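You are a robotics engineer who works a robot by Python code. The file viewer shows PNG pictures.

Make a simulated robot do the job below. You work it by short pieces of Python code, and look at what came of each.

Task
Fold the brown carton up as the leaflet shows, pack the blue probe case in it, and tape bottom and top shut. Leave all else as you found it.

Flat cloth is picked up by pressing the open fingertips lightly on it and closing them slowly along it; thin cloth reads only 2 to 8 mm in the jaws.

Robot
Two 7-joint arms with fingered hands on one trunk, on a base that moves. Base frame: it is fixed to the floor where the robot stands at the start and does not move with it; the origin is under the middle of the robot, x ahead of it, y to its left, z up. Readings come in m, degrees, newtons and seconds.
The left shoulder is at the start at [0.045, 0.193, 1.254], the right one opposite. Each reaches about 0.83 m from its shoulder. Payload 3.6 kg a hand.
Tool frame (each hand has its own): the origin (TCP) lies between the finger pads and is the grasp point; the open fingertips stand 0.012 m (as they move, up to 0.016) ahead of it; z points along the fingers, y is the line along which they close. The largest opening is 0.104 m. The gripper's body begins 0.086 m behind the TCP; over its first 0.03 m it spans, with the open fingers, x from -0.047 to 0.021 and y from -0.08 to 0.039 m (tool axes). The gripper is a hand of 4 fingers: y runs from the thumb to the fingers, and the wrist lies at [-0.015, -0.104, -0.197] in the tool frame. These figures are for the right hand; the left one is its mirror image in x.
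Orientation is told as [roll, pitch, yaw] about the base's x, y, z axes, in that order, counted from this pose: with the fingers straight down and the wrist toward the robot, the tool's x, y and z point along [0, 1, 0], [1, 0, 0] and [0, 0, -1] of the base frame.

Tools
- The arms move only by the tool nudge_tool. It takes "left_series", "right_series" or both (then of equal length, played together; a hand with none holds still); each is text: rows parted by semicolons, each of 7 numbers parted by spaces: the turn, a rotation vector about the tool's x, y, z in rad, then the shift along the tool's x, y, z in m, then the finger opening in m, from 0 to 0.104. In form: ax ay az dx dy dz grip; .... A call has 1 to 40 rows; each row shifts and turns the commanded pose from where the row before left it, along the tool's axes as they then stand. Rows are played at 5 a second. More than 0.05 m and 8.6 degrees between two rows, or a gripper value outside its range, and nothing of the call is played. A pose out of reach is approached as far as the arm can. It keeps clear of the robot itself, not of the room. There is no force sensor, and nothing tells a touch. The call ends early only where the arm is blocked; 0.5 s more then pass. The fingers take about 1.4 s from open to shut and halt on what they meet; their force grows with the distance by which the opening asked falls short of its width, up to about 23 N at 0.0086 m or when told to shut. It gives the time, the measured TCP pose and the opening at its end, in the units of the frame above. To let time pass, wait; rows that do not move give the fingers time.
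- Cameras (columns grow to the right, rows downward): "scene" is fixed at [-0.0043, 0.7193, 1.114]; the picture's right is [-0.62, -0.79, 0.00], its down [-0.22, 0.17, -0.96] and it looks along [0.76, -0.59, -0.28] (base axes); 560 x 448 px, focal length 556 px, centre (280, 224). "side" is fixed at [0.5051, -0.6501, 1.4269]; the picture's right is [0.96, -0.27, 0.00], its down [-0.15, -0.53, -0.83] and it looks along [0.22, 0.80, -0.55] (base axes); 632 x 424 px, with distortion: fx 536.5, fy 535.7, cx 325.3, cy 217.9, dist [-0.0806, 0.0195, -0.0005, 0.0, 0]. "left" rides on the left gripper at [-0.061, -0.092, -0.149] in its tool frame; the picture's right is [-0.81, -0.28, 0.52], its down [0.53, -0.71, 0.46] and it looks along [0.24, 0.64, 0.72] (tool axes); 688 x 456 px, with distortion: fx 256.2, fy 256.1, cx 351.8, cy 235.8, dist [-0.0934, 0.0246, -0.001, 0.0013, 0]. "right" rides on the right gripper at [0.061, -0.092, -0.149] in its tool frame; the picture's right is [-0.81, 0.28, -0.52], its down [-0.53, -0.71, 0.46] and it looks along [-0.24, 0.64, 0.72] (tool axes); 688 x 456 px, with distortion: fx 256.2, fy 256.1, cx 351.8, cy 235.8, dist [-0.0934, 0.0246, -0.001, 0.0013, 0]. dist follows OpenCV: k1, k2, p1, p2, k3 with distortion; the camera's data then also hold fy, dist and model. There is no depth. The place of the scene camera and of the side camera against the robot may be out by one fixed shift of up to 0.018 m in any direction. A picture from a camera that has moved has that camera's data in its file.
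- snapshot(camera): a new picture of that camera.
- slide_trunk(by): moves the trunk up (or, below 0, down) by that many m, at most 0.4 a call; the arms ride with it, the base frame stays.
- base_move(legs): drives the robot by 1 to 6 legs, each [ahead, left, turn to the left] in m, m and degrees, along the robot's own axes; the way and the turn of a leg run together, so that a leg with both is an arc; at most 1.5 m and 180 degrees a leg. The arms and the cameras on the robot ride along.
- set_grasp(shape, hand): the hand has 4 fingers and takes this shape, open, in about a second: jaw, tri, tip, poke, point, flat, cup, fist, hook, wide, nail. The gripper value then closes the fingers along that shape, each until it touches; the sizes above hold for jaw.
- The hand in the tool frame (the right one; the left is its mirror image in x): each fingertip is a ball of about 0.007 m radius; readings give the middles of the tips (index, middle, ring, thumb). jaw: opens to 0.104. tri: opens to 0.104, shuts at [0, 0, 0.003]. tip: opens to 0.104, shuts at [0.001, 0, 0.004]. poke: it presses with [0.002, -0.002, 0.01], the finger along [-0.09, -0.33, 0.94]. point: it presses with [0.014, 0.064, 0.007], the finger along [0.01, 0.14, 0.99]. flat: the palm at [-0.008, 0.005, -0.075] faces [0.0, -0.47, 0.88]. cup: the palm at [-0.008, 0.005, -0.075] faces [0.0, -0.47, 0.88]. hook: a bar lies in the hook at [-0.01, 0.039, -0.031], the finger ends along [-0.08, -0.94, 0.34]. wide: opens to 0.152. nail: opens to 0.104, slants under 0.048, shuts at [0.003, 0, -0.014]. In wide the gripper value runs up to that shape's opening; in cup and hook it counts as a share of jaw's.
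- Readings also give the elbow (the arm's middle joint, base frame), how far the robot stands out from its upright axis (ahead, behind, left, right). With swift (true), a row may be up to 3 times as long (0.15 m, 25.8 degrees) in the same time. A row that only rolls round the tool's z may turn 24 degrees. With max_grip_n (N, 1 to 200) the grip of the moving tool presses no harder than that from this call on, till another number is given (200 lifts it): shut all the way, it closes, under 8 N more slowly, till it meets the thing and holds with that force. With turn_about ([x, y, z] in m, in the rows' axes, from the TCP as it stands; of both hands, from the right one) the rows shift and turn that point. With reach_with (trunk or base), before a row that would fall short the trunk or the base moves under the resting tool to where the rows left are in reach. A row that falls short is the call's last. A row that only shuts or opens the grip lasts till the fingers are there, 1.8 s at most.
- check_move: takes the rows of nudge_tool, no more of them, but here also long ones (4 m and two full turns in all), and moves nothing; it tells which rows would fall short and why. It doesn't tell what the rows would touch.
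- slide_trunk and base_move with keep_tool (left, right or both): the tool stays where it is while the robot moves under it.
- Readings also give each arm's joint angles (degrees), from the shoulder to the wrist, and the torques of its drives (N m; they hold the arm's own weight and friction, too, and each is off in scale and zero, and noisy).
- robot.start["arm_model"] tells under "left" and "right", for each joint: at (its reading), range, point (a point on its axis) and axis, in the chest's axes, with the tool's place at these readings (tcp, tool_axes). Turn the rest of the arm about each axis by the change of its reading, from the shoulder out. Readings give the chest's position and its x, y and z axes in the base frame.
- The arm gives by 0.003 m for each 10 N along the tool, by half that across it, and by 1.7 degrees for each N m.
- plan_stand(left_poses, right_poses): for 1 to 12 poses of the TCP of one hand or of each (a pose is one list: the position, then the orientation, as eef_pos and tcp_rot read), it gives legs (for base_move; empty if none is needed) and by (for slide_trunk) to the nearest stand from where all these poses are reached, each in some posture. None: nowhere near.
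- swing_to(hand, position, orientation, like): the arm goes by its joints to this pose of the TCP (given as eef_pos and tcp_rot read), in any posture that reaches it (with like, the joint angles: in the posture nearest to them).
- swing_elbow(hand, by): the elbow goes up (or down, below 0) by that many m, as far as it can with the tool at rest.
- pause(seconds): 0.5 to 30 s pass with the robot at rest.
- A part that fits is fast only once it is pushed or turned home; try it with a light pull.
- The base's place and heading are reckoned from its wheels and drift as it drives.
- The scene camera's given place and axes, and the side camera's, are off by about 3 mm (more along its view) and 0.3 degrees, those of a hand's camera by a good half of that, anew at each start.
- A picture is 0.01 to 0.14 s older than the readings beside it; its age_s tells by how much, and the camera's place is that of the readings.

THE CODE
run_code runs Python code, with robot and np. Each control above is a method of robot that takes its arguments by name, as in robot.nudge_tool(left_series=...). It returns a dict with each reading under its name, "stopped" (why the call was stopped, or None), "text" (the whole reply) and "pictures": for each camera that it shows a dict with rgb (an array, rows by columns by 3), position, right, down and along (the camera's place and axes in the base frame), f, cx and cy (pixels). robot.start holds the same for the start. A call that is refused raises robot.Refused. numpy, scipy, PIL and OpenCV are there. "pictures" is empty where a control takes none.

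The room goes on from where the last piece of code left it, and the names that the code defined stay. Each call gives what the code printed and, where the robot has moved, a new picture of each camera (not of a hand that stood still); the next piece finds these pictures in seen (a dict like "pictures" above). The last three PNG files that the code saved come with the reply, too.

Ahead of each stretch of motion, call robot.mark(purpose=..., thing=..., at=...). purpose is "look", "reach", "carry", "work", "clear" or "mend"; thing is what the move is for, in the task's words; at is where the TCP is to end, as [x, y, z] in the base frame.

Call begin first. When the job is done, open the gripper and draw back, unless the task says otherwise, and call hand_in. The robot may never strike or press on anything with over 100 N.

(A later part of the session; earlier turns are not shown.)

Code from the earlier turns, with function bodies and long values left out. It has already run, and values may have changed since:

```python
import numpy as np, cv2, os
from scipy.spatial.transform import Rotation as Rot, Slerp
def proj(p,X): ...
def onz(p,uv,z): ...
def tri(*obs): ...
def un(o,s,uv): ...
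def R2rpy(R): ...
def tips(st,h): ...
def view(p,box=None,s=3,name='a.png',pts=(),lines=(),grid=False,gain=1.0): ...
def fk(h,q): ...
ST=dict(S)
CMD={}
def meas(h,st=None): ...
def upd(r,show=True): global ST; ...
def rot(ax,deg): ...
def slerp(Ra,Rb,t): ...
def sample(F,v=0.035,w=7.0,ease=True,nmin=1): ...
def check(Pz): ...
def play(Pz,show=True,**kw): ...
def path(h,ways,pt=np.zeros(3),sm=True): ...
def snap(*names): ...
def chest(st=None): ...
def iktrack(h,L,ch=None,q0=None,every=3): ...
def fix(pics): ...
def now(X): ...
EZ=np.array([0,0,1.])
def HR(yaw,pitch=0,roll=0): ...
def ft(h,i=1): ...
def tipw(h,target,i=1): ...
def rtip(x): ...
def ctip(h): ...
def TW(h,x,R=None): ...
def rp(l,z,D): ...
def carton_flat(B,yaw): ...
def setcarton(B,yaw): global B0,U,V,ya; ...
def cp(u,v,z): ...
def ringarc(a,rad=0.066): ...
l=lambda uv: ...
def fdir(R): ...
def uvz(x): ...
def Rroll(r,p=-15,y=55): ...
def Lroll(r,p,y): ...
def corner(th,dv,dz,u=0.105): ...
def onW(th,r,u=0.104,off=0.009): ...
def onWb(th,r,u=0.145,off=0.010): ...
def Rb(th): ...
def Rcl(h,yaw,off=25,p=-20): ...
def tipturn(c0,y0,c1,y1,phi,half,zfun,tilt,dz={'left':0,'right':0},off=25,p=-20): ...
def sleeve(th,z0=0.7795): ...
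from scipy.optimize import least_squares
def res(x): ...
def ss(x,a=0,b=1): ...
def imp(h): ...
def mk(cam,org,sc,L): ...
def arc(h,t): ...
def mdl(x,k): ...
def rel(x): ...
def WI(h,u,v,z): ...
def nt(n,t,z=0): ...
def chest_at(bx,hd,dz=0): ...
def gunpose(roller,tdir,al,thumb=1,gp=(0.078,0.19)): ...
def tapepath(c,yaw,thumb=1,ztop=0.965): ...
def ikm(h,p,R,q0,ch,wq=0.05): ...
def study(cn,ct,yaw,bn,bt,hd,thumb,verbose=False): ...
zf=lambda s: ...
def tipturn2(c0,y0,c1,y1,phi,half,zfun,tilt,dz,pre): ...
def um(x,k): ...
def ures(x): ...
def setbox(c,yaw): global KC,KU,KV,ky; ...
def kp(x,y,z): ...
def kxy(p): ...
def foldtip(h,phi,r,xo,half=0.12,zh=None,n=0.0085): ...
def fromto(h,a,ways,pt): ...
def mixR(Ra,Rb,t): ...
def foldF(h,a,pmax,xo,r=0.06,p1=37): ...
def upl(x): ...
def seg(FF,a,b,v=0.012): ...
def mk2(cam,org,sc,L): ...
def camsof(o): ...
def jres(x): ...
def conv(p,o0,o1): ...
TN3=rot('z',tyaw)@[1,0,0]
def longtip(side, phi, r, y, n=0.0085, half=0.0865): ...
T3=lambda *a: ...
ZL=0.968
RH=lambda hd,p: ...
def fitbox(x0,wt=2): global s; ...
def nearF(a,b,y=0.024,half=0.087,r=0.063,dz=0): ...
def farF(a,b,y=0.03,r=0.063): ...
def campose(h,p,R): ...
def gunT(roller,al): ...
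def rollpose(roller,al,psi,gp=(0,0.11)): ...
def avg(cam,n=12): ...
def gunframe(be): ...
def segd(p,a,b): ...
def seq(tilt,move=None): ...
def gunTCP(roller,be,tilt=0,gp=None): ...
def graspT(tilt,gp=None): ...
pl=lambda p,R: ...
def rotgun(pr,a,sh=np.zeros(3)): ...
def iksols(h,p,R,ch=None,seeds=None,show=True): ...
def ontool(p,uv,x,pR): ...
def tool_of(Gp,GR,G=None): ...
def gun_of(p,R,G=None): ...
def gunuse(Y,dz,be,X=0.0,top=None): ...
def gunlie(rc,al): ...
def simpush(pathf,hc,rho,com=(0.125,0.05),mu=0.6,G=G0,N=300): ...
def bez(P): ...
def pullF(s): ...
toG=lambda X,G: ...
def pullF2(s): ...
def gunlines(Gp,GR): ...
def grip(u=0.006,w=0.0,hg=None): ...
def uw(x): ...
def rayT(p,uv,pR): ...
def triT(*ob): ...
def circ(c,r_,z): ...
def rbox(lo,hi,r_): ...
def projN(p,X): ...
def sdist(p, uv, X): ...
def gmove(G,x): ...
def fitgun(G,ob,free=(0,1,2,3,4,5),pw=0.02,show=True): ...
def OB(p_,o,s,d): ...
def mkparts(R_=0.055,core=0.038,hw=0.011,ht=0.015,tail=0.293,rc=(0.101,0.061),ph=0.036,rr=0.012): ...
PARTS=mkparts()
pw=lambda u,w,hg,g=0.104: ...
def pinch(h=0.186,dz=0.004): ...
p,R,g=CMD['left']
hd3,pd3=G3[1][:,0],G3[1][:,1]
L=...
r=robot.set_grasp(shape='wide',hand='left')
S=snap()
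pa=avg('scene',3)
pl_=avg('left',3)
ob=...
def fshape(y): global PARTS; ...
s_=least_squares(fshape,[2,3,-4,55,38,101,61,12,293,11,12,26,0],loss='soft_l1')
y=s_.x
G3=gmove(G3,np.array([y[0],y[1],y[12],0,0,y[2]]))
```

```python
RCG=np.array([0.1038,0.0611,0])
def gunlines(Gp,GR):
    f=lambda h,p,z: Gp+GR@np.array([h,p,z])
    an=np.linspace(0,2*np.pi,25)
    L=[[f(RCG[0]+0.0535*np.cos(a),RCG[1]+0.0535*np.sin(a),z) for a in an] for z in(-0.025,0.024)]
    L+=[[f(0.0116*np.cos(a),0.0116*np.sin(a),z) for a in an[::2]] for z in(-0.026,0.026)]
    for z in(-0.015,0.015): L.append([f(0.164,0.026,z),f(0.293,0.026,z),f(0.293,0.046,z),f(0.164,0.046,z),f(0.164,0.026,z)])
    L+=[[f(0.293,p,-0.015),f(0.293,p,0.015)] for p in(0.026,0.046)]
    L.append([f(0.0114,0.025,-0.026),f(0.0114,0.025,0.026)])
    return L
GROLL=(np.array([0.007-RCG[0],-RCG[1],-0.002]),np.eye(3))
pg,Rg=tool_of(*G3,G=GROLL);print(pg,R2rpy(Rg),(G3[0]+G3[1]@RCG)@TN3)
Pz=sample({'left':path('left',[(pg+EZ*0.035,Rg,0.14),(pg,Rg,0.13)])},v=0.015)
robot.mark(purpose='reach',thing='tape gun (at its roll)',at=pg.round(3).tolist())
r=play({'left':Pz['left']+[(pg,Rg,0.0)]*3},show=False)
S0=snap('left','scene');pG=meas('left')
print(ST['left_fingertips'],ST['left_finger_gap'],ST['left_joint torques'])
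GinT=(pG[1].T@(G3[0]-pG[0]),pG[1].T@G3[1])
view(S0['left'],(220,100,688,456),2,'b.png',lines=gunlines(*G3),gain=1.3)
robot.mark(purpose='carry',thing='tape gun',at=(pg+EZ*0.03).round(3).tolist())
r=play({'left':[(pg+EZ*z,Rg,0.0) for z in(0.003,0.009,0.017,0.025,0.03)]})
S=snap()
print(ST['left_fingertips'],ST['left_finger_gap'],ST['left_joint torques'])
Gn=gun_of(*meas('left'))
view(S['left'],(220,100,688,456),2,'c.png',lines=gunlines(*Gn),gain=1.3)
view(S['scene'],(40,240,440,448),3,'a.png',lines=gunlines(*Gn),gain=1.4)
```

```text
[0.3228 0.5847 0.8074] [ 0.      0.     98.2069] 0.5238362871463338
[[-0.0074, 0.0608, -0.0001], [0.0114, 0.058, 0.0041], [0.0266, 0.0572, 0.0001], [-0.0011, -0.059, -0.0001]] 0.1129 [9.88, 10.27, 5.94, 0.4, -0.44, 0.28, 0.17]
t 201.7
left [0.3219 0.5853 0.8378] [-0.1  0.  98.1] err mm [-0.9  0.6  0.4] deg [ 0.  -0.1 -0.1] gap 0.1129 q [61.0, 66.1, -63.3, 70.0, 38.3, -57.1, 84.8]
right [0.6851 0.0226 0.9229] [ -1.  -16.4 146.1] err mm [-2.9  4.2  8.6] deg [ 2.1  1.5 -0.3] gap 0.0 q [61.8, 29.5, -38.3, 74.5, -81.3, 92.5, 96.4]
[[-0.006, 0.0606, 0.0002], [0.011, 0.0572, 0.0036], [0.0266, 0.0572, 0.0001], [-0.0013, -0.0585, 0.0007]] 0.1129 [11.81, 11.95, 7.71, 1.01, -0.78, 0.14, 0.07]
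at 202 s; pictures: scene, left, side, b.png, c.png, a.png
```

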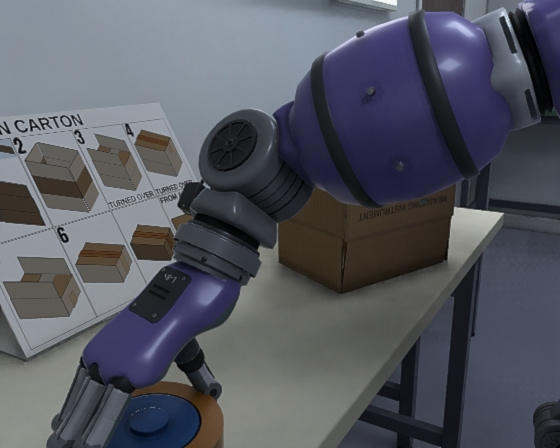

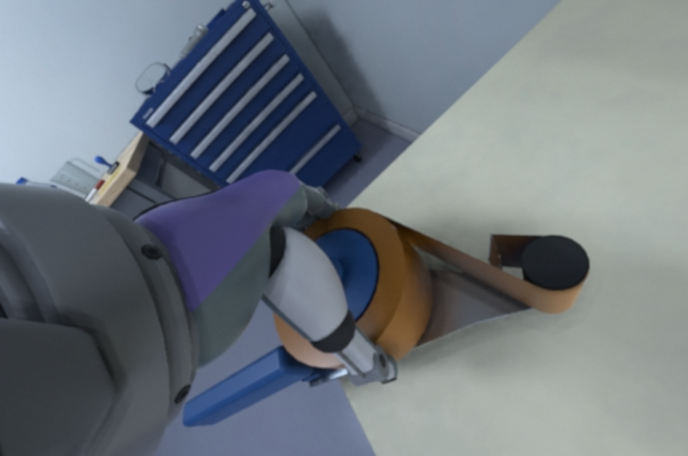

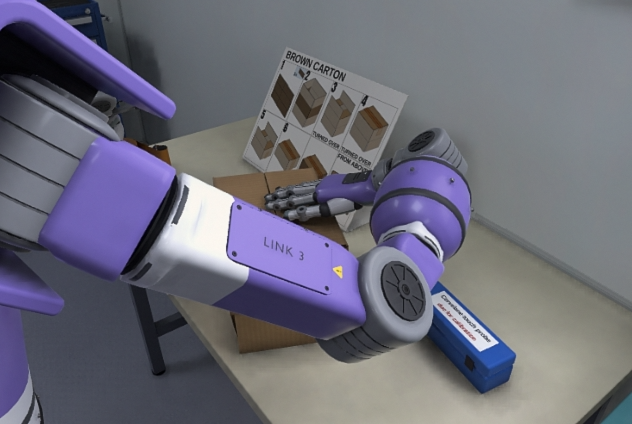

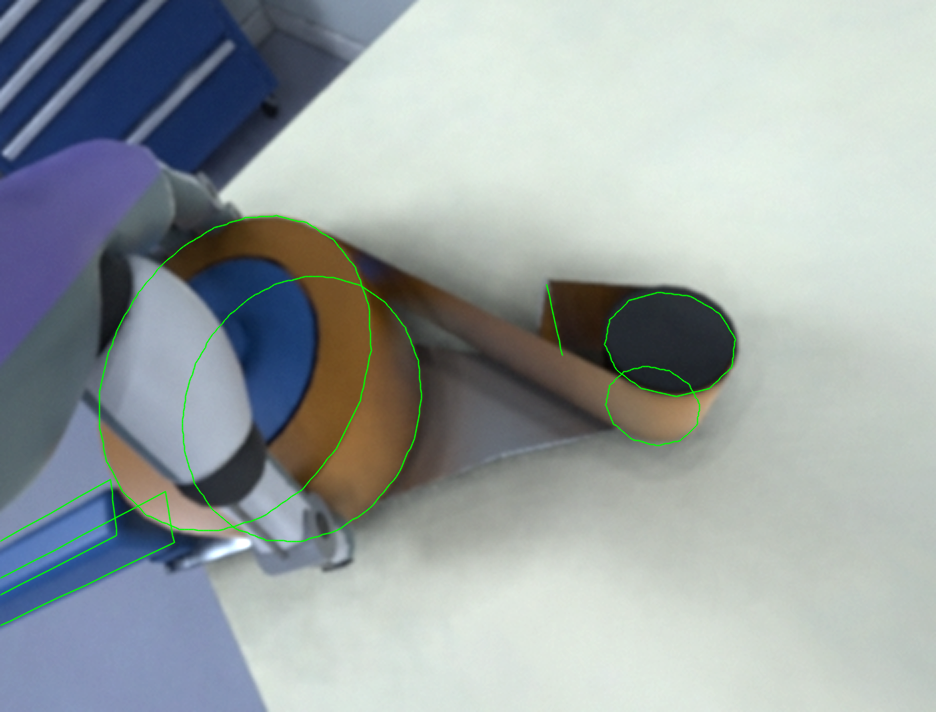

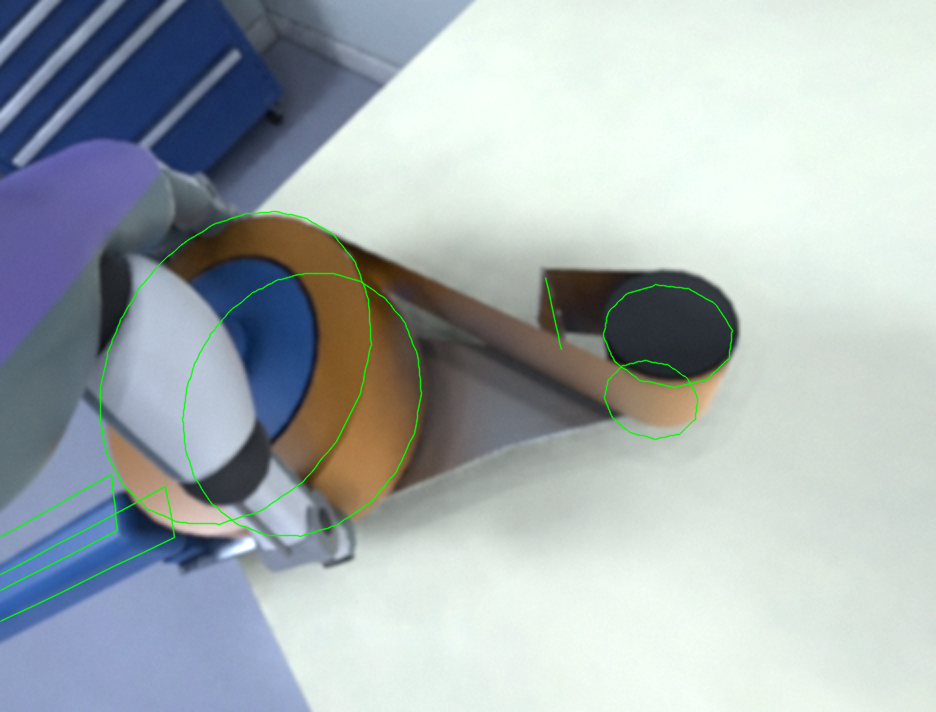

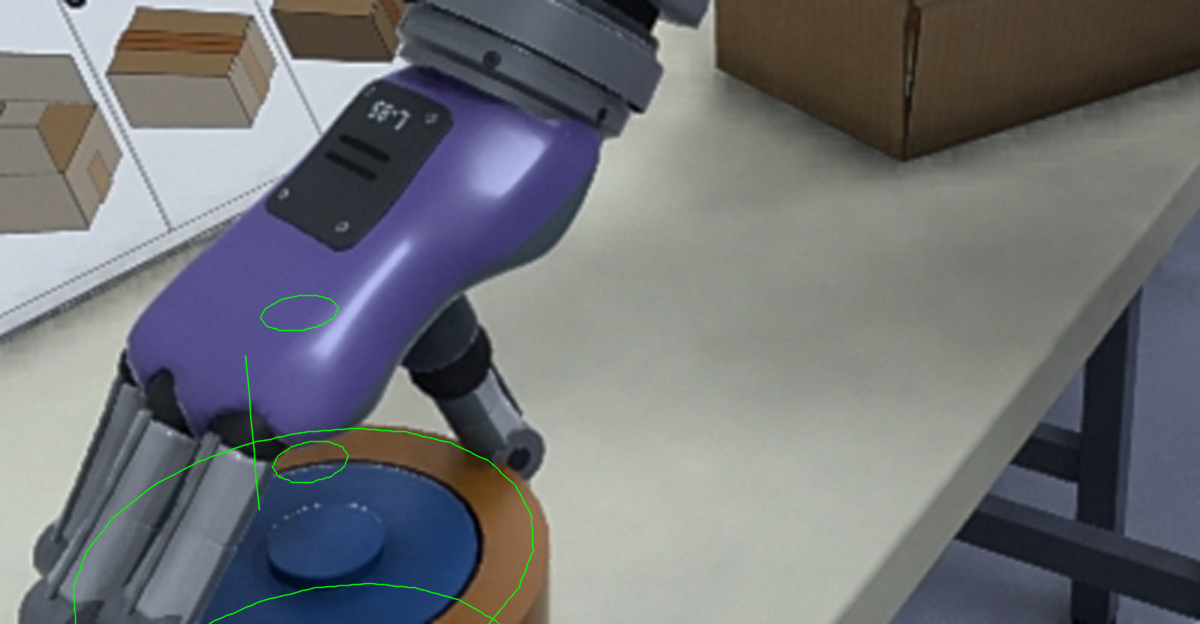

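```python
Gn=gun_of(*meas('left'))
CMD['left']=(CMD['left'][0],CMD['left'][1],0.0)
def TG(Y,dz,be,X=-0.004): return (*tool_of(*gunuse(Y,dz,be,X)),0.0)
p,R,g=CMD['left']
Ruse=TG(0,0,45)[1]
R1=HR(55,-12);R2=HR(10,-45)@rot('z',0)
R2=mixR(HR(15,-30),Ruse,0.35) if False else slerp(HR(15,-30),Ruse,0.35)
ways=[(p+np.array([0.04,-0.03,0.07]),R1,0.0),(np.array([0.50,0.40,1.04]),R2,0.0),TG(0.07,0.085,50,-0.015),TG(-0.08,0.075,40,-0.008),TG(-0.145,0.04,30),TG(-0.152,-0.01,25)]
Pz=sample({'left':path('left',ways)},v=0.035,w=7)
check(Pz);q=iktrack('left',Pz['left'],every=3)
for a,b,_ in Pz['left'][::2]:
    Gp,GR=gun_of(a,b);print('roller',np.round(kxy(Gp),3),'tail',np.round(kxy(Gp+GR@[0.293,0.036,0]),3),'n',round((Gp+GR@[0.293,0.036,0])@TN3,2),round(Gp@TN3,2))
```

```text
34 rows; check: every row is in reach
left fingertips at the last pose, as now bent (base frame): [[0.613, -0.164, 1.092], [0.617, -0.155, 1.105], [0.614, -0.147, 1.121], [0.616, -0.053, 1.048]]
left 0 [ 61.  67. -63.  72.  37. -56.  84.] err 0.0 elbow [0.11 0.31 1.16] wrist [0.32 0.47 1.04]
left 3 [ 58.  76. -65.  84.  33. -43.  78.] err 0.0 elbow [0.07 0.31 1.18] wrist [0.29 0.45 1.06]
left 6 [ 56.  83. -65.  93.  24. -29.  76.] err 0.0 elbow [0.05 0.3  1.21] wrist [0.27 0.43 1.08]
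left 9 [ 49.  87. -61. 101. -10. -17. 100.] err 0.0 elbow [0.03 0.3  1.23] wrist [0.26 0.41 1.08]
left 12 [ 45.  89. -58. 105. -73. -16. 151.] err 0.0 elbow [0.03 0.3  1.23] wrist [0.26 0.39 1.08]
left 15 [  47.   86.  -58.  108. -107.  -24.  172.] err 0.0 elbow [0.03 0.3  1.22] wrist [0.27 0.37 1.08]
left 18 [  51.   81.  -60.  112. -119.  -32.  167.] err 0.0 elbow [0.05 0.3  1.2 ] wrist [0.31 0.34 1.08]
left 21 [  53.   72.  -59.  117. -125.  -34.  157.] err 0.0 elbow [0.08 0.31 1.16] wrist [0.36 0.29 1.08]
left 24 [  56.   60.  -60.  121. -132.  -29.  147.] err 0.0 elbow [0.13 0.3  1.12] wrist [0.41 0.23 1.09]
left 27 [  45.   46.  -52.  130. -132.  -11.  128.] err 0.0 elbow [0.16 0.26 1.05] wrist [0.42 0.14 1.1 ]
left 30 [  34.   28.  -52.  134. -145.    7.  116.] err 0.0 elbow [0.19 0.18 0.98] wrist [0.42 0.04 1.09]
left 33 [  32.   24.  -61.  127. -153.    5.  108.] err 0.0 elbow [0.19 0.15 0.97] wrist [ 0.42 -0.    1.04]
roller [-0.21   0.467  0.842] tail [-0.506  0.467  0.842] n 0.34 0.61
roller [-0.212  0.435  0.862] tail [-0.499  0.503  0.859] n 0.36 0.59
roller [-0.217  0.407  0.879] tail [-0.481  0.539  0.879] n 0.39 0.57
roller [-0.218  0.377  0.897] tail [-0.447  0.563  0.901] n 0.43 0.56
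roller [-0.214  0.345  0.915] tail [-0.401  0.574  0.926] n 0.48 0.55
roller [-0.206  0.315  0.931] tail [-0.347  0.573  0.955] n 0.53 0.55
roller [-0.194  0.288  0.946] tail [-0.287  0.565  0.989] n 0.58 0.54
roller [-0.177  0.262  0.96 ] tail [-0.226  0.544  1.03 ] n 0.63 0.55
roller [-0.153  0.23   0.976] tail [-0.167  0.506  1.078] n 0.66 0.56
roller [-0.122  0.191  0.993] tail [-0.115  0.452  1.13 ] n 0.69 0.57
roller [-0.086  0.148  1.012] tail [-0.076  0.391  1.179] n 0.69 0.58
roller [-0.051  0.104  1.031] tail [-0.043  0.326  1.226] n 0.7 0.59
roller [-0.022  0.053  1.046] tail [-0.02   0.253  1.263] n 0.69 0.6
roller [-0.011 -0.006  1.048] tail [-0.011  0.175  1.28 ] n 0.66 0.58
roller [-0.009 -0.066  1.041] tail [-0.009  0.097  1.287] n 0.63 0.56
roller [-0.006 -0.119  1.021] tail [-0.006  0.014  1.285] n 0.6 0.54
roller [-0.004 -0.15   0.974] tail [-0.004 -0.051  1.252] n 0.57 0.53
at 202 s; pictures: scene, side
```

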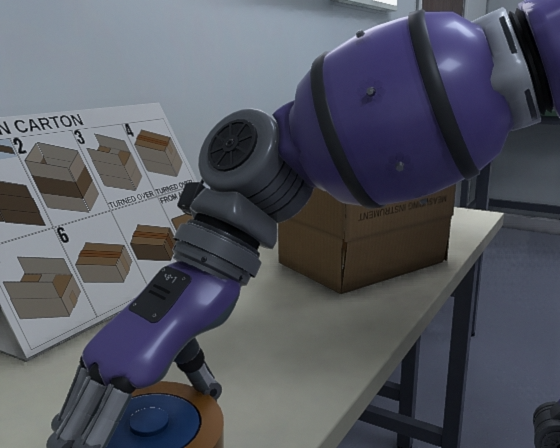

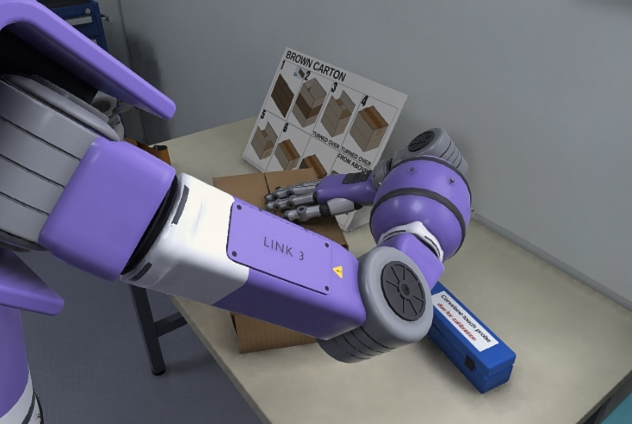

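```python
pA=(p+np.array([0.012,-0.02,0.06]),HR(88,-4),0.0)
qA,e,_=ikm('left',pA[0],pA[1],np.array(ST['left_joint angles']),chest());print(np.round(qA),e)
for tgt in [TG(0.09,0.085,50,-0.02),TG(0.0,0.085,45,-0.012)]:
    qB,e,_=ikm('left',tgt[0],tgt[1],np.array([52,55,-58,112,25,25,-20.]),chest(),wq=0.1);print(np.round(qB),e)
    c_,C_=chest()
    for s in np.linspace(0,1,9):
        a,b,_=fk('left',qA+(qB-qA)*s);Gp,GR=gun_of(c_+C_@a,C_@b);tl=Gp+GR@[0.293,0.036,0]
        print('  roller',np.round(kxy(Gp),3),'roll',np.round(kxy(Gp+GR@RCG),3),'tail',np.round(kxy(tl),3),'n',round(tl@TN3,2),round(Gp@TN3,2))
```

```text
[ 62.  75. -63.  87.  36. -59.  84.] 0.01831468983971128
[ 52.  60. -51. 114.  33.  33. -14.] 0.0325018753892505
  roller [-0.207  0.437  0.893] roll [-0.311  0.498  0.898] tail [-0.5    0.473  0.896] n 0.35 0.6
  roller [-0.164  0.375  0.896] roll [-0.24   0.468  0.898] tail [-0.426  0.512  0.887] n 0.43 0.61
  roller [-0.134  0.316  0.904] roll [-0.174  0.43   0.908] tail [-0.332  0.535  0.89 ] n 0.53 0.61
  roller [-0.113  0.265  0.914] roll [-0.116  0.384  0.93 ] tail [-0.231  0.535  0.912] n 0.62 0.61
  roller [-0.094  0.221  0.927] roll [-0.067  0.333  0.962] tail [-0.134  0.512  0.956] n 0.7 0.61
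  roller [-0.075  0.184  0.945] roll [-0.032  0.28   1.003] tail [-0.055  0.469  1.02 ] n 0.75 0.61
  roller [-0.055  0.15   0.97 ] roll [-0.011  0.226  1.053] tail [-0.006  0.411  1.1  ] n 0.77 0.61
  roller [-0.035  0.119  1.006] roll [-0.007  0.175  1.109] tail [0.006 0.349 1.187] n 0.75 0.61
  roller [-0.02   0.09   1.053] roll [-0.02   0.13   1.167] tail [-0.02   0.291  1.269] n 0.7 0.62
[ 44.  49. -46. 127.  29.  15. -26.] 0.17017471266850911
  roller [-0.207  0.437  0.893] roll [-0.311  0.498  0.898] tail [-0.5    0.473  0.896] n 0.35 0.6
  roller [-0.16   0.355  0.886] roll [-0.232  0.452  0.889] tail [-0.417  0.502  0.883] n 0.44 0.6
  roller [-0.13   0.279  0.886] roll [-0.161  0.395  0.892] tail [-0.313  0.511  0.882] n 0.53 0.6
  roller [-0.109  0.213  0.892] roll [-0.1    0.332  0.908] tail [-0.202  0.493  0.9  ] n 0.63 0.59
  roller [-0.091  0.158  0.903] roll [-0.05   0.265  0.938] tail [-0.097  0.45   0.942] n 0.7 0.58
  roller [-0.071  0.11   0.921] roll [-0.014  0.198  0.981] tail [-0.016  0.387  1.01 ] n 0.75 0.58
  roller [-0.049  0.069  0.95 ] roll [0.005 0.134 1.036] tail [0.029 0.313 1.097] n 0.76 0.58
  roller [-0.027  0.032  0.994] roll [0.006 0.077 1.1  ] tail [0.03  0.242 1.193] n 0.73 0.58
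  roller [-0.012  0.     1.053] roll [-0.012  0.03   1.17 ] tail [-0.012  0.182  1.286] n 0.66 0.58
at 202 s; pictures: none, as the robot has not moved
```

```python
tgt=TG(0.19,0.06,48,-0.04)
qB,e,_=ikm('left',tgt[0],tgt[1],np.array([55,62,-58,105,28,40,-10.]),chest(),wq=0.1);print(np.round(qB),e)
mn=[]
for s in np.linspace(0,1,9):
    a,b,_=fk('left',qA+(qB-qA)*s);Gp,GR=gun_of(c_+C_@a,C_@b);tl=Gp+GR@[0.293,0.036,0];mn.append((kxy(Gp)[1],Gp[2],tl[2],tl@TN3))
mn=np.array(mn);print(mn.min(0),mn.max(0))
assert mn[:,0].min()>0.18 and mn[:,3].max()<0.78
robot.mark(purpose='carry',thing='tape gun',at=tgt[0].round(3).tolist())
r=play(sample({'left':path('left',[pA])},v=0.03),show=False)
r=robot.swing_to(hand='left',position=tgt[0].tolist(),orientation=np.array(R2rpy(tgt[1])).tolist(),like=qB.tolist());CMD['left']=tgt;upd(r)
S=snap()
print(ST['left_fingertips'],ST['left_finger_gap'],ST['left_joint torques'])
Gn=gun_of(*meas('left'))
view(S['left'],(160,100,688,456),2,'c.png',lines=gunlines(*Gn),gain=1.3)
view(S['scene'],(100,0,500,300),3,'a.png',lines=gunlines(*Gn),gain=1.4)
view(S['side'],(100,0,400,260),4,'b.png',lines=gunlines(*Gn),gain=1.4)
```

```text
[ 59.  64. -58.  96.  27.  51.  -2.] 0.08946454523060966
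[0.19   0.8933 0.8882 0.3475] [0.4373 1.028  1.2508 0.7723]
t 206.6
left [0.5916 0.2828 1.1383] [ 89.3 -47.9 -91.3] err mm [-0.   1.3 -0.4] deg [-0.1  0.3 -0. ] gap 0.1114 q [57.4, 64.0, -55.7, 96.3, 26.0, 50.6, -1.4]
right [0.6851 0.0229 0.9229] [ -1.  -16.4 146.1] err mm [-2.9  4.5  8.6] deg [ 2.1  1.5 -0.3] gap 0.0962 q [62.0, 29.6, -38.2, 75.0, -81.2, 92.6, 96.8]
[[-0.007, 0.058, 0.0028], [0.0104, 0.0556, 0.0056], [0.0266, 0.0572, 0.0001], [-0.0018, -0.0605, -0.0001]] 0.1114 [12.51, 6.87, 9.21, 2.84, 0.92, 1.38, 0.05]
at 207 s; pictures: scene, right, left, side, c.png, a.png, b.png
```

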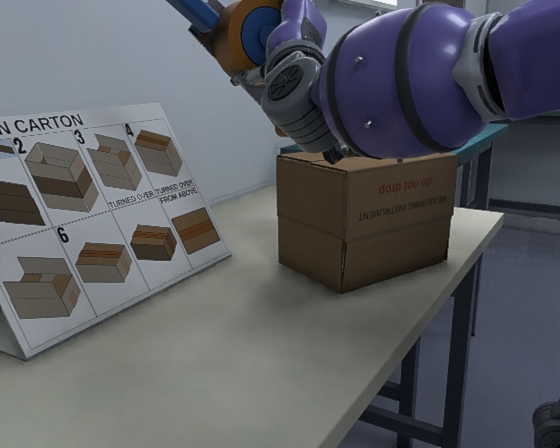

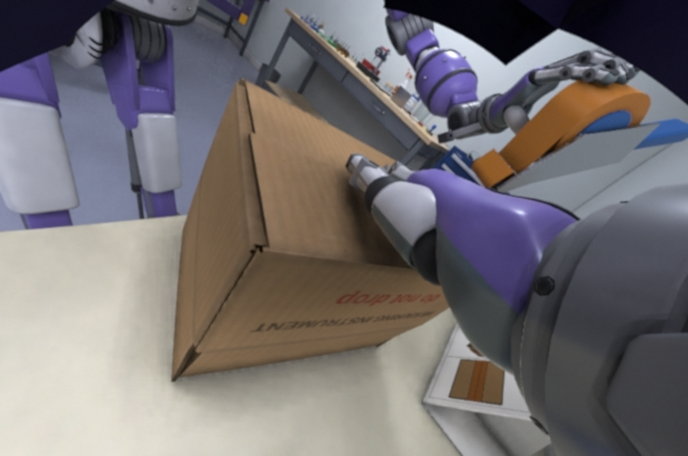

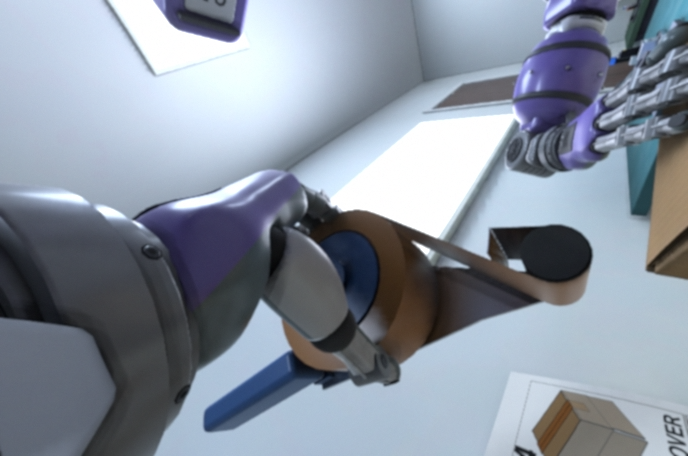

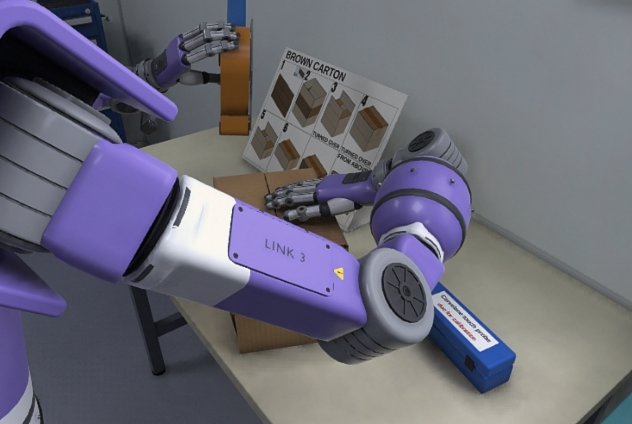

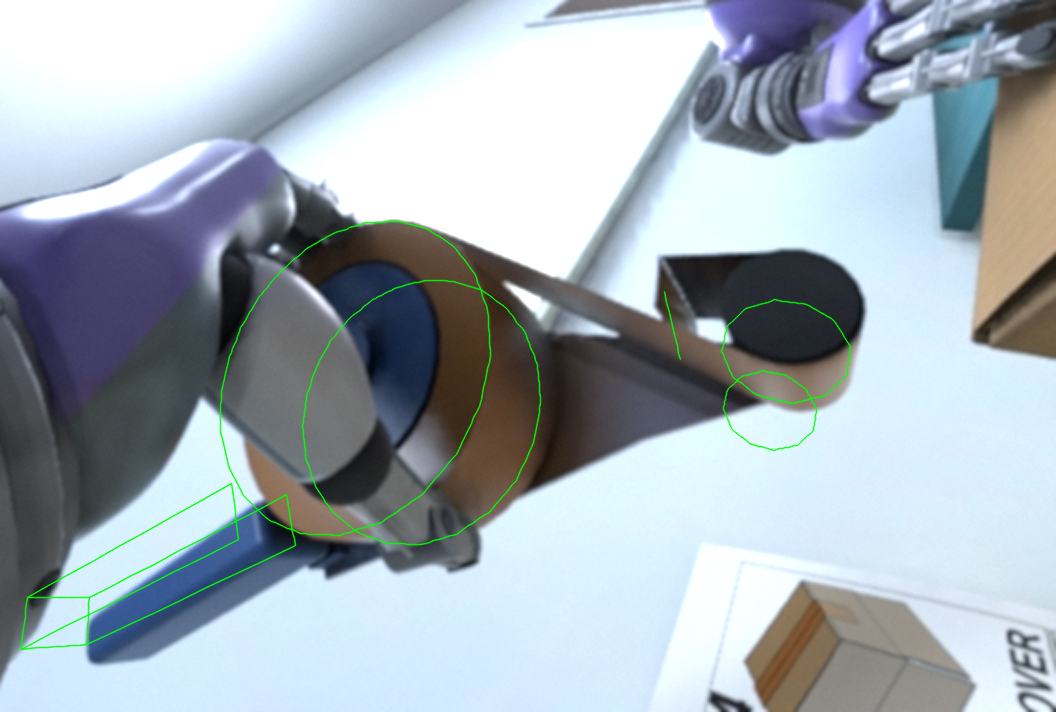

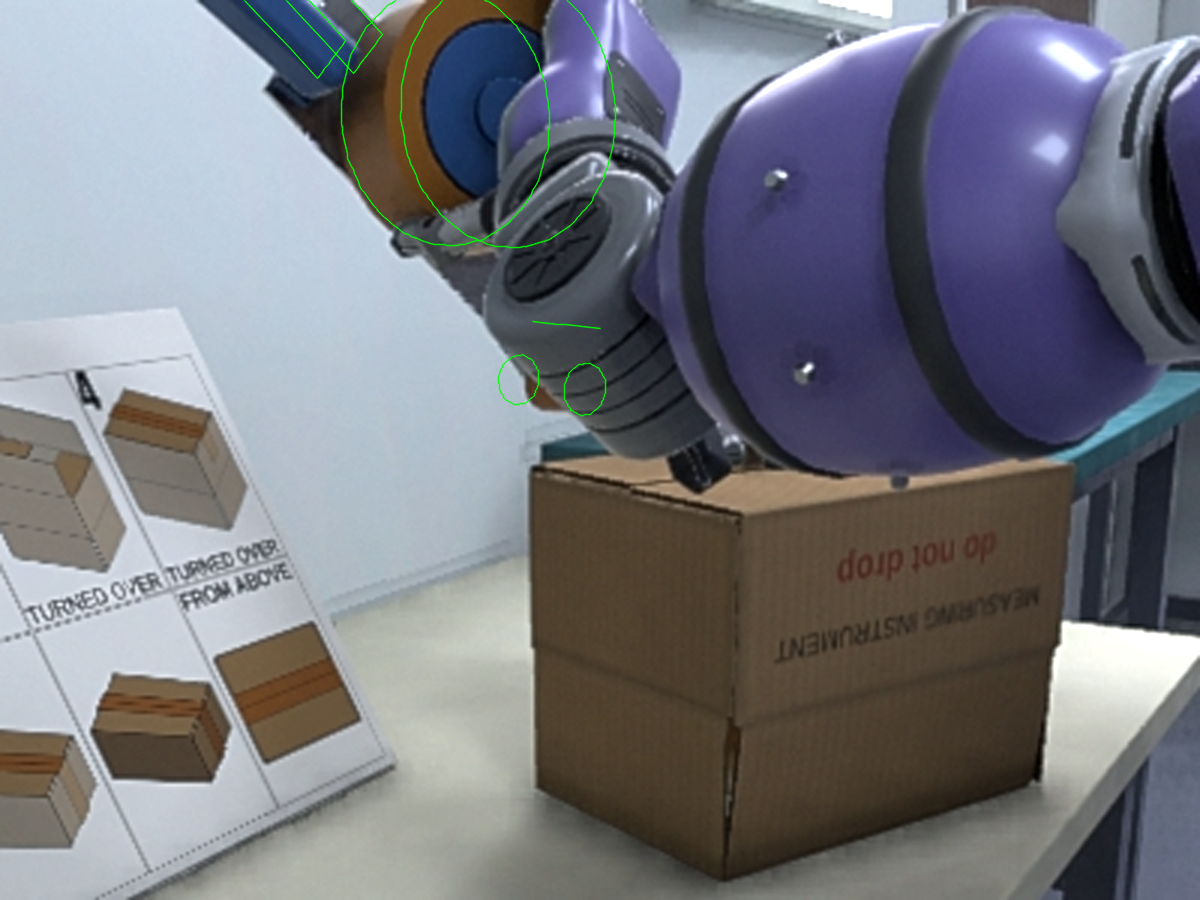

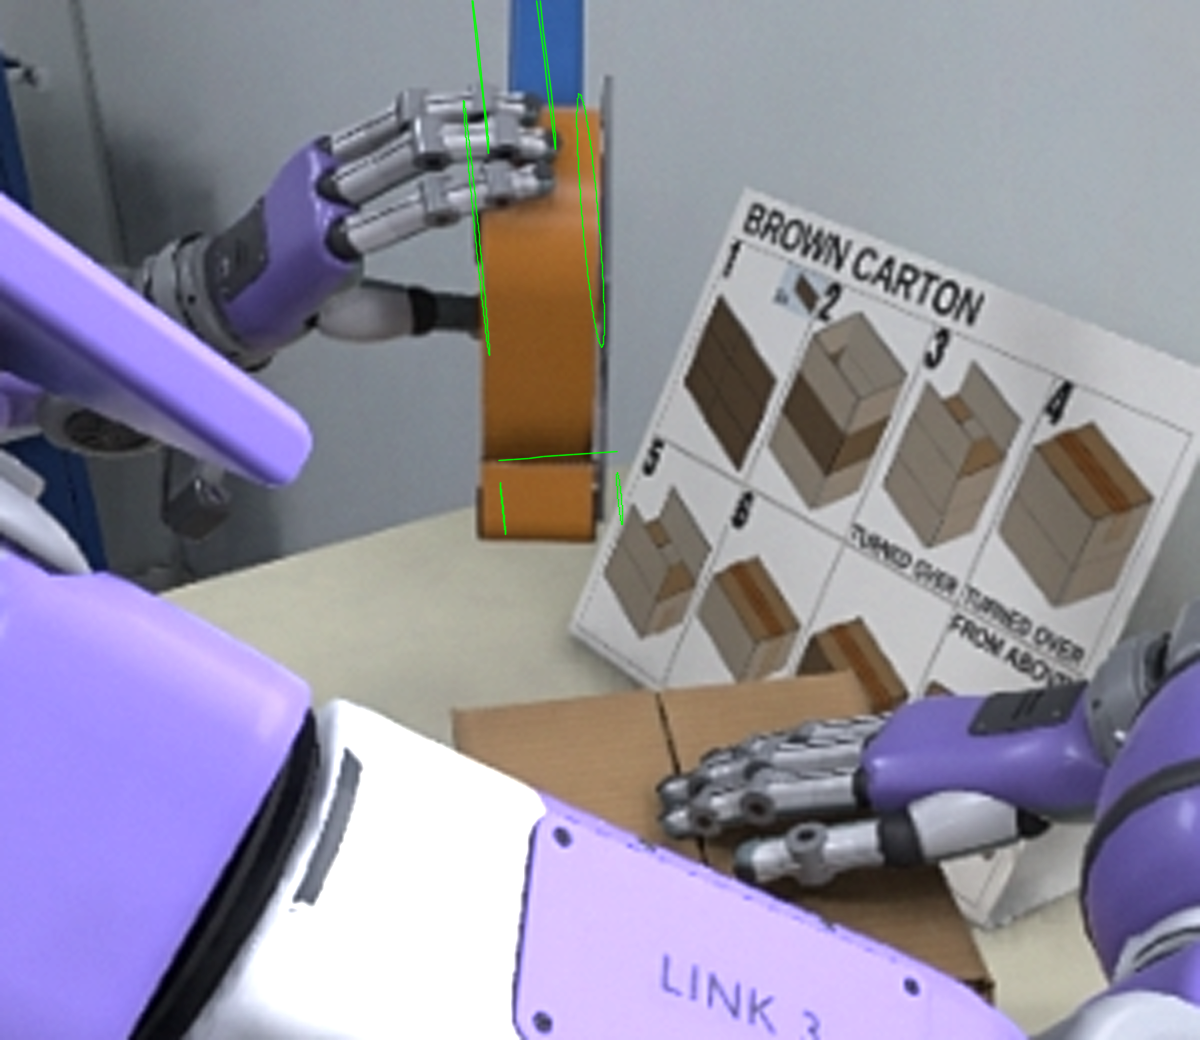

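```python
ob=OB(S['left'],(160,100),2,{'rollertop':[(722,305),(795,250),(864,308),(795,364)],'rollerbot':[(805,408)],(0.0114,0.025,-0.026):(660,257),'handle':[(270,498),(150,580),(88,640),(120,661),(230,612),(310,566)],'rolltop':[(390,220),(245,450)],'rollbot':[(548,400),(520,492)],'core':[(380,260),(438,340)]})
ob+=OB(S['side'],(100,0),4,{(0.0114,0.025,-0.025):(483,462),(0.0114,0.025,0.025):(596,461),'roller':[(478,515),(540,540),(598,515)],'handle':[(510,50),(583,50)],'roll':[(600,200),(478,260),(570,108)]})
ob+=OB(S['scene'],(100,0),3,{'core':[(422,110),(495,18)],'rolltop':[(385,130)],'handle':[(205,5),(265,65)]})
G5=fitgun(Gn,ob)
pN=meas('left');GinT=(pN[1].T@(G5[0]-pN[0]),pN[1].T@G5[1]);print(GinT[0],np.degrees(Rot.from_matrix(GinT[1]).as_rotvec()))
GinL=fitgun(Gn,ob[:17]);print(pN[1].T@(GinL[0]-pN[0]),np.degrees(Rot.from_matrix(pN[1].T@GinL[1]).as_rotvec()))
def boxlines(top=None,X0=0,Y0=0,hw=0.085,hl=0.12,zb=None):
    top=top or ZL;zb=zb or top-0.1
    c=[(-hw,-hl),(hw,-hl),(hw,hl),(-hw,hl),(-hw,-hl)]
    return [[kp(X0+a,Y0+b,z) for a,b in c] for z in(top,zb)]+[[kp(X0+a,Y0+b,top),kp(X0+a,Y0+b,zb)] for a,b in c[:4]]+[[kp(X0,Y0-hl,top),kp(X0,Y0+hl,top)]]
BL=boxlines(X0=-0.004)
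view(S['right'],(150,20,688,400),2,'c.png',lines=BL+gunlines(*G5),gain=1.2)
view(S['scene'],(250,120,480,310),5,'a.png',lines=BL,gain=1.4)
view(S['side'],(190,150,380,370),5,'b.png',lines=BL,gain=1.4)
```

```text
dx [-6.2 -3.9  8.5 -0.4 -7.2 -3.3] res [ 0.2  1.   1.   1.   0.1 -0.4  0.7  0.5  0.4  0.3 -1.5  0.9  2.3 -0.5 -0.1 -3.9 -0.7  1.2  0.3 -0.7  0.2  0.2  1.3  0.1 -0.3 -0.2  1.2  0.4  0.4 -0.5 -0.1
  2.1  2.1  2.  -0.1  1.8]
[-0.1055 -0.0552 -0.0103] [-0.6122 -7.1929 -3.5399]
dx [-6.3 -3.9  7.8 -0.4 -7.5 -3.1] res [ 0.3  0.5  0.3  0.8 -0.1 -0.4  0.2  0.3  0.   0.5 -1.1  1.2  2.7 -1.2 -0.5 -3.9 -0.6  0.7]
[-0.1054 -0.0557 -0.0118] [-0.5997 -7.5073 -3.3327]
at 207 s; pictures: c.png, a.png, b.png
```

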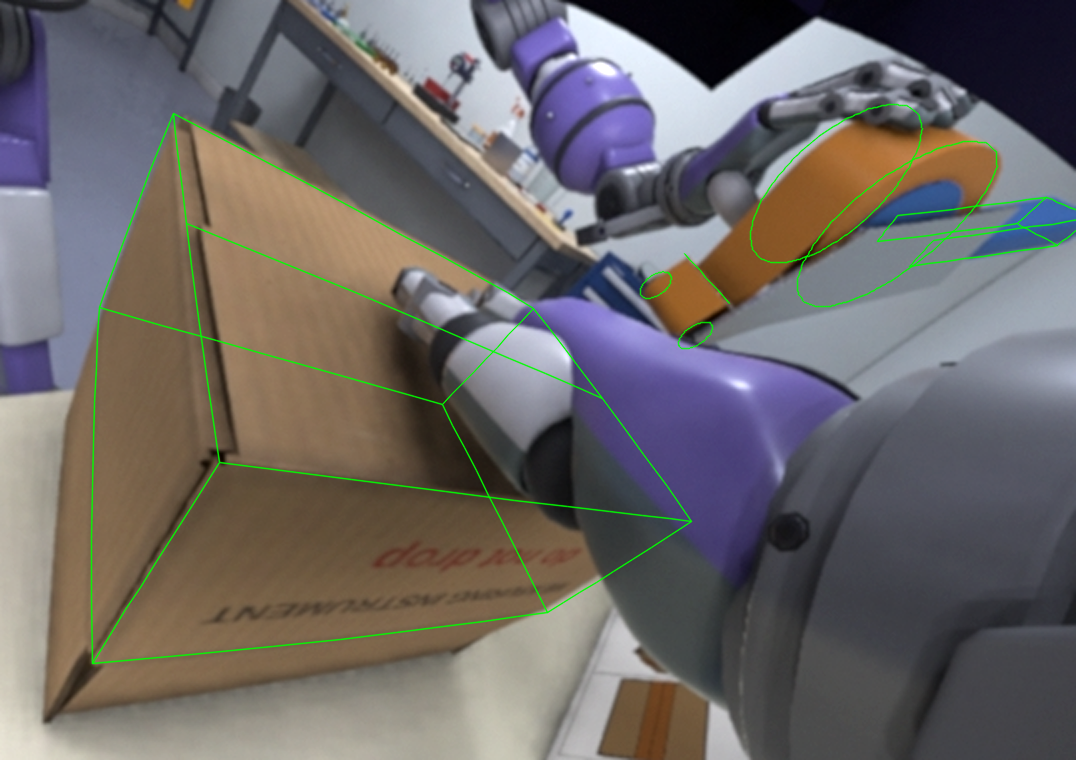

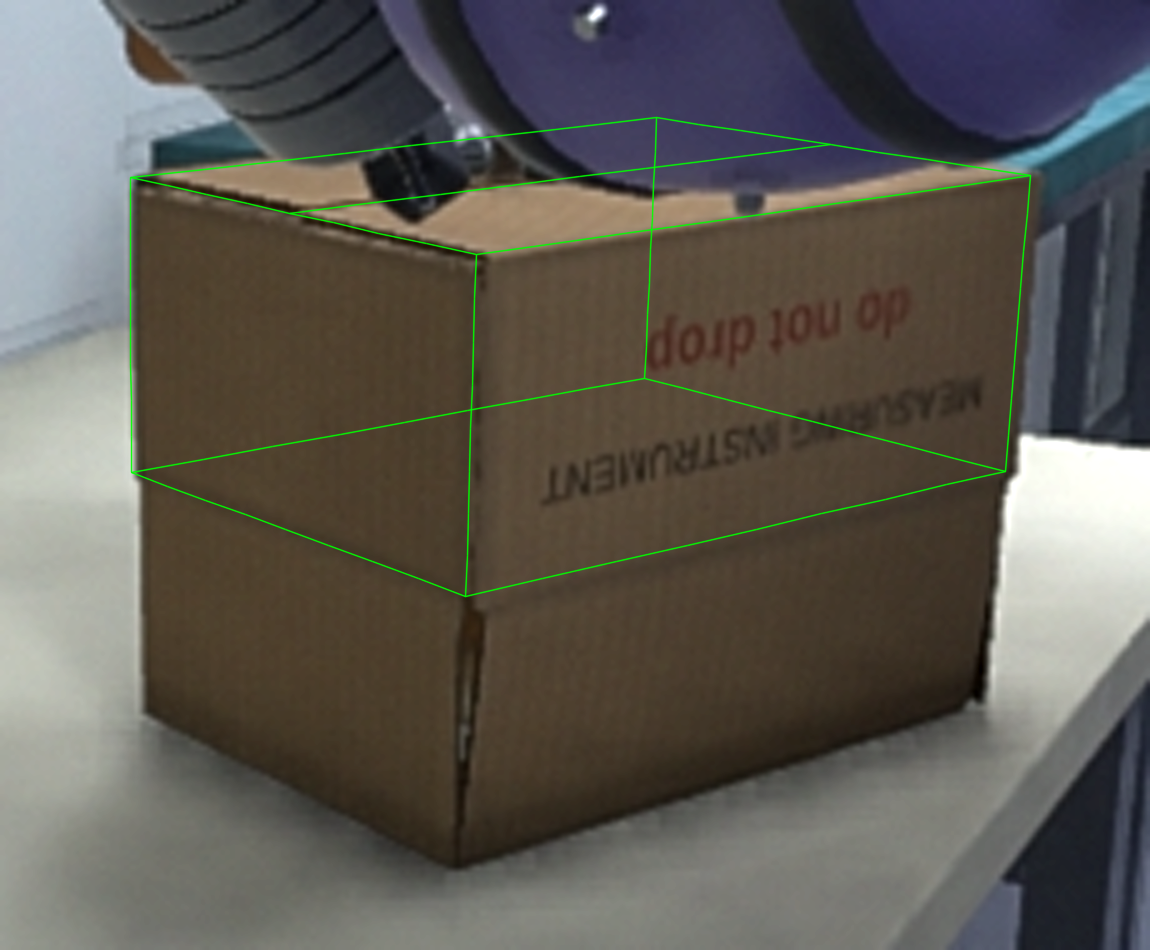

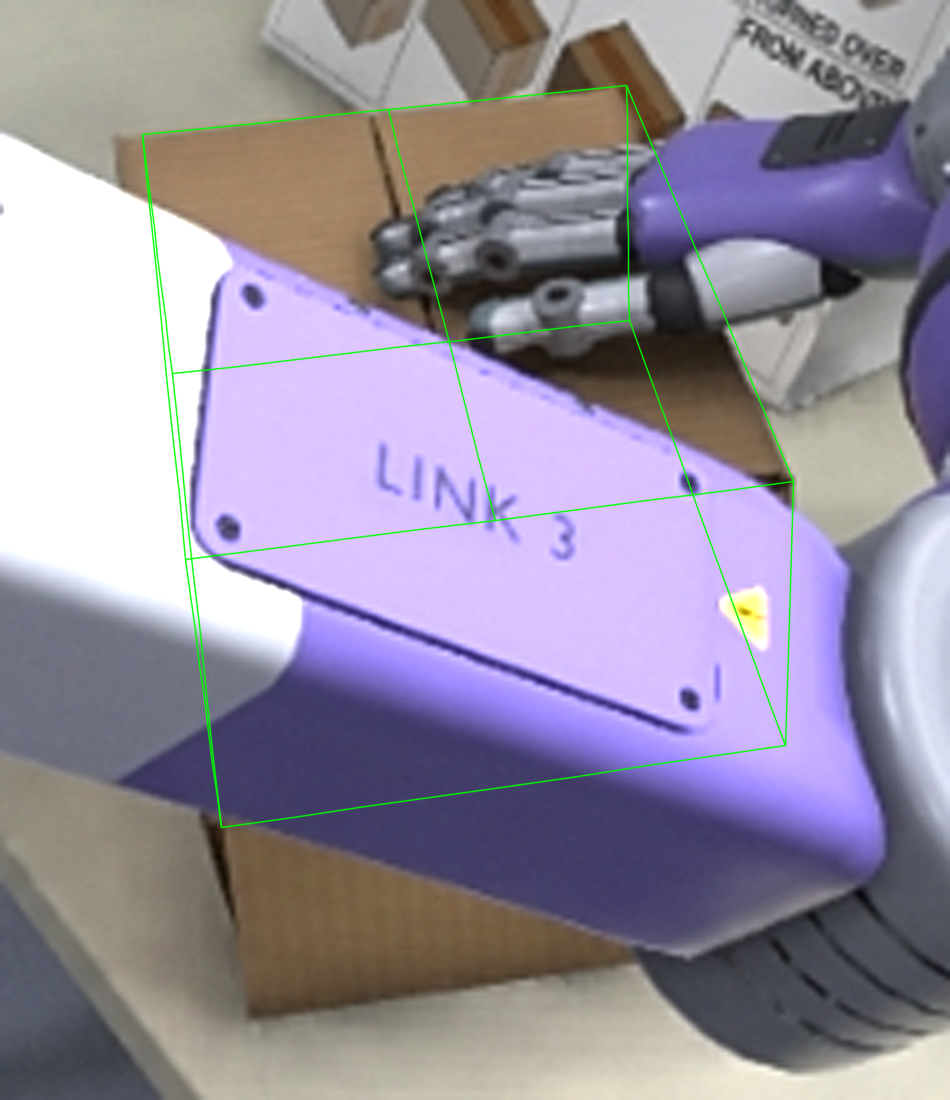

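```python
pa=avg('scene',4);ps=avg('side',4);pr=avg('right',4)
view(pr,(220,65,300,275),5,'c.png',gain=1.4)
view(pa,(270,140,360,180),14,'a.png',gain=1.6)
view(S['left'],(620,120,688,300),6,'b.png',gain=1.2)
```

```text
0.6032210728131926
0.6028110518920116
1.9801047066916067
at 207 s; pictures: c.png, a.png, b.png
```

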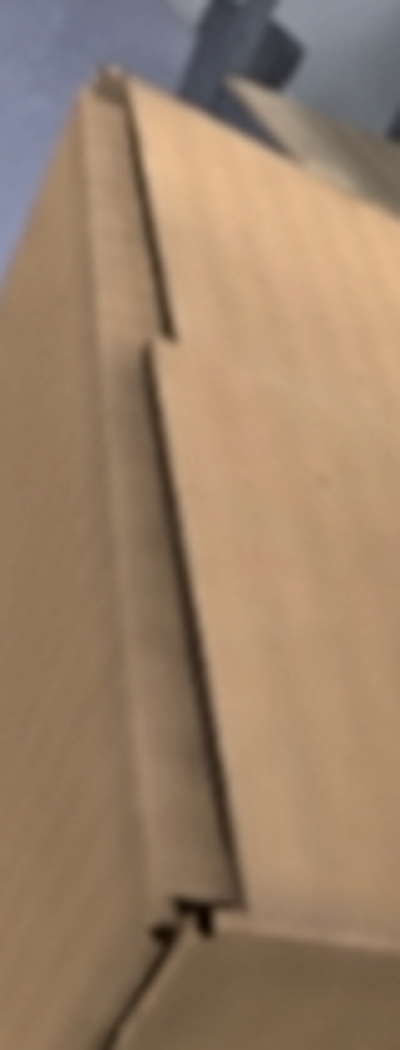

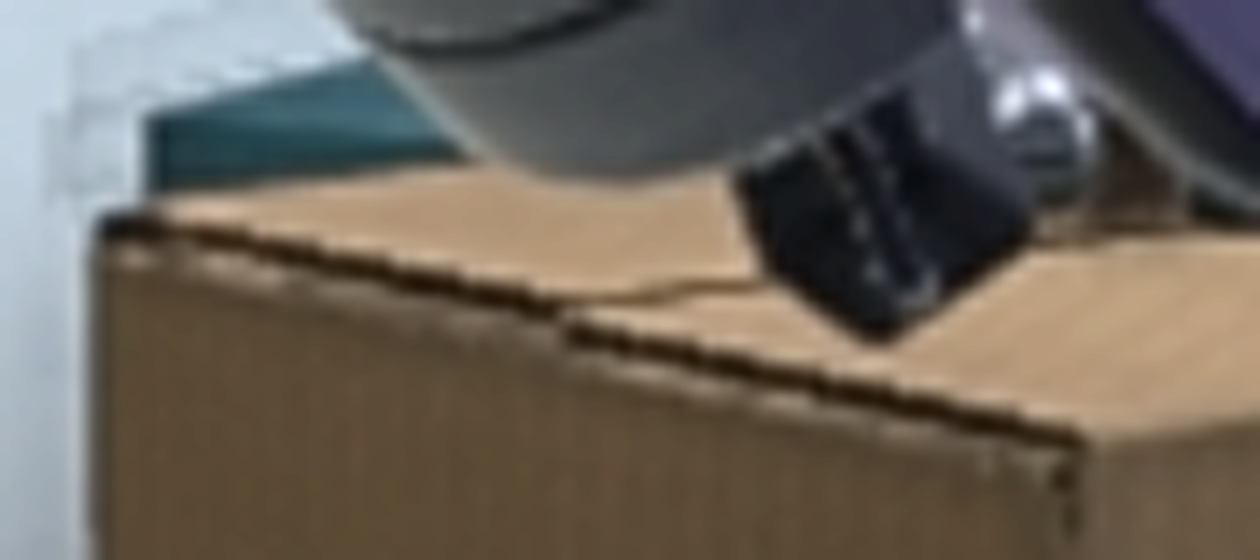

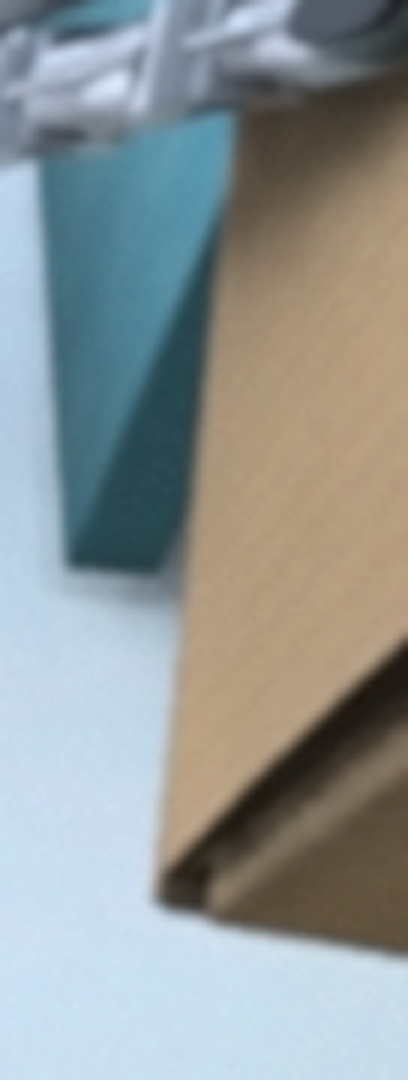

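```python
sc_=lambda uv:(pa,un((270,140),14,uv));sd_=lambda uv:(ps,un((190,150),5,uv));lf_=lambda uv:(S['left'],un((620,120),6,uv));rt_=lambda uv:(pr,un((220,65),5,uv))
for nm,o in[('farL',[lf_((160,878)),sc_((105,213)),sd_((626,88))]),('seamL',[sc_((565,305)),sd_((372,115))]),('nearL',[sc_((1085,437)),sd_((115,140))]),('farR',[rt_((245,905)),sd_((783,474))])]:
    X,e=tri(*o);print(nm,np.round(kxy(X),4),[x.tolist() for x in e])
for nm,uv,z in[('seam far',(152,337),0.968),('seam near',(178,337),0.968),('farR',(245,905),0.968),('nearR',(128,78),0.968),('wall mid',(100,340),0.963),('wall far',(150,900),0.963),('wall near',(82,95),0.963)]:
    print(nm,np.round(kxy(onz(*rt_(uv),z)),4))
print(np.round([kxy(x) for x in tips(ST,'right')],4))
```

```text
farL [0.0799 0.1153 0.9677] [[-3.6, 2.5], [1.1, 0.2], [-0.0, 0.8]]
seamL [-0.0091  0.1181  0.9686] [[0.5, 0.7], [0.3, -0.7]]
nearL [-0.0975  0.1216  0.9677] [[0.8, 0.9], [0.5, -0.9]]
farR [ 0.0787 -0.1164  0.9685] [[-0.6, 0.4], [-0.1, -0.2]]
seam far [-0.0068 -0.1154  0.968 ]
seam near [-0.0095 -0.112   0.968 ]
farR [ 0.078  -0.1159  0.968 ]
nearR [-0.0904 -0.1125  0.968 ]
wall mid [-0.0112 -0.1194  0.963 ]
wall far [ 0.0745 -0.1211  0.963 ]
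wall near [-0.088  -0.1181  0.963 ]
[[-0.0168  0.0027  0.9739]
 [-0.0141  0.0262  0.9717]
 [ 0.0053  0.0405  0.974 ]
 [ 0.0062 -0.0458  0.9834]]
at 207 s; pictures: none, as the robot has not moved
```

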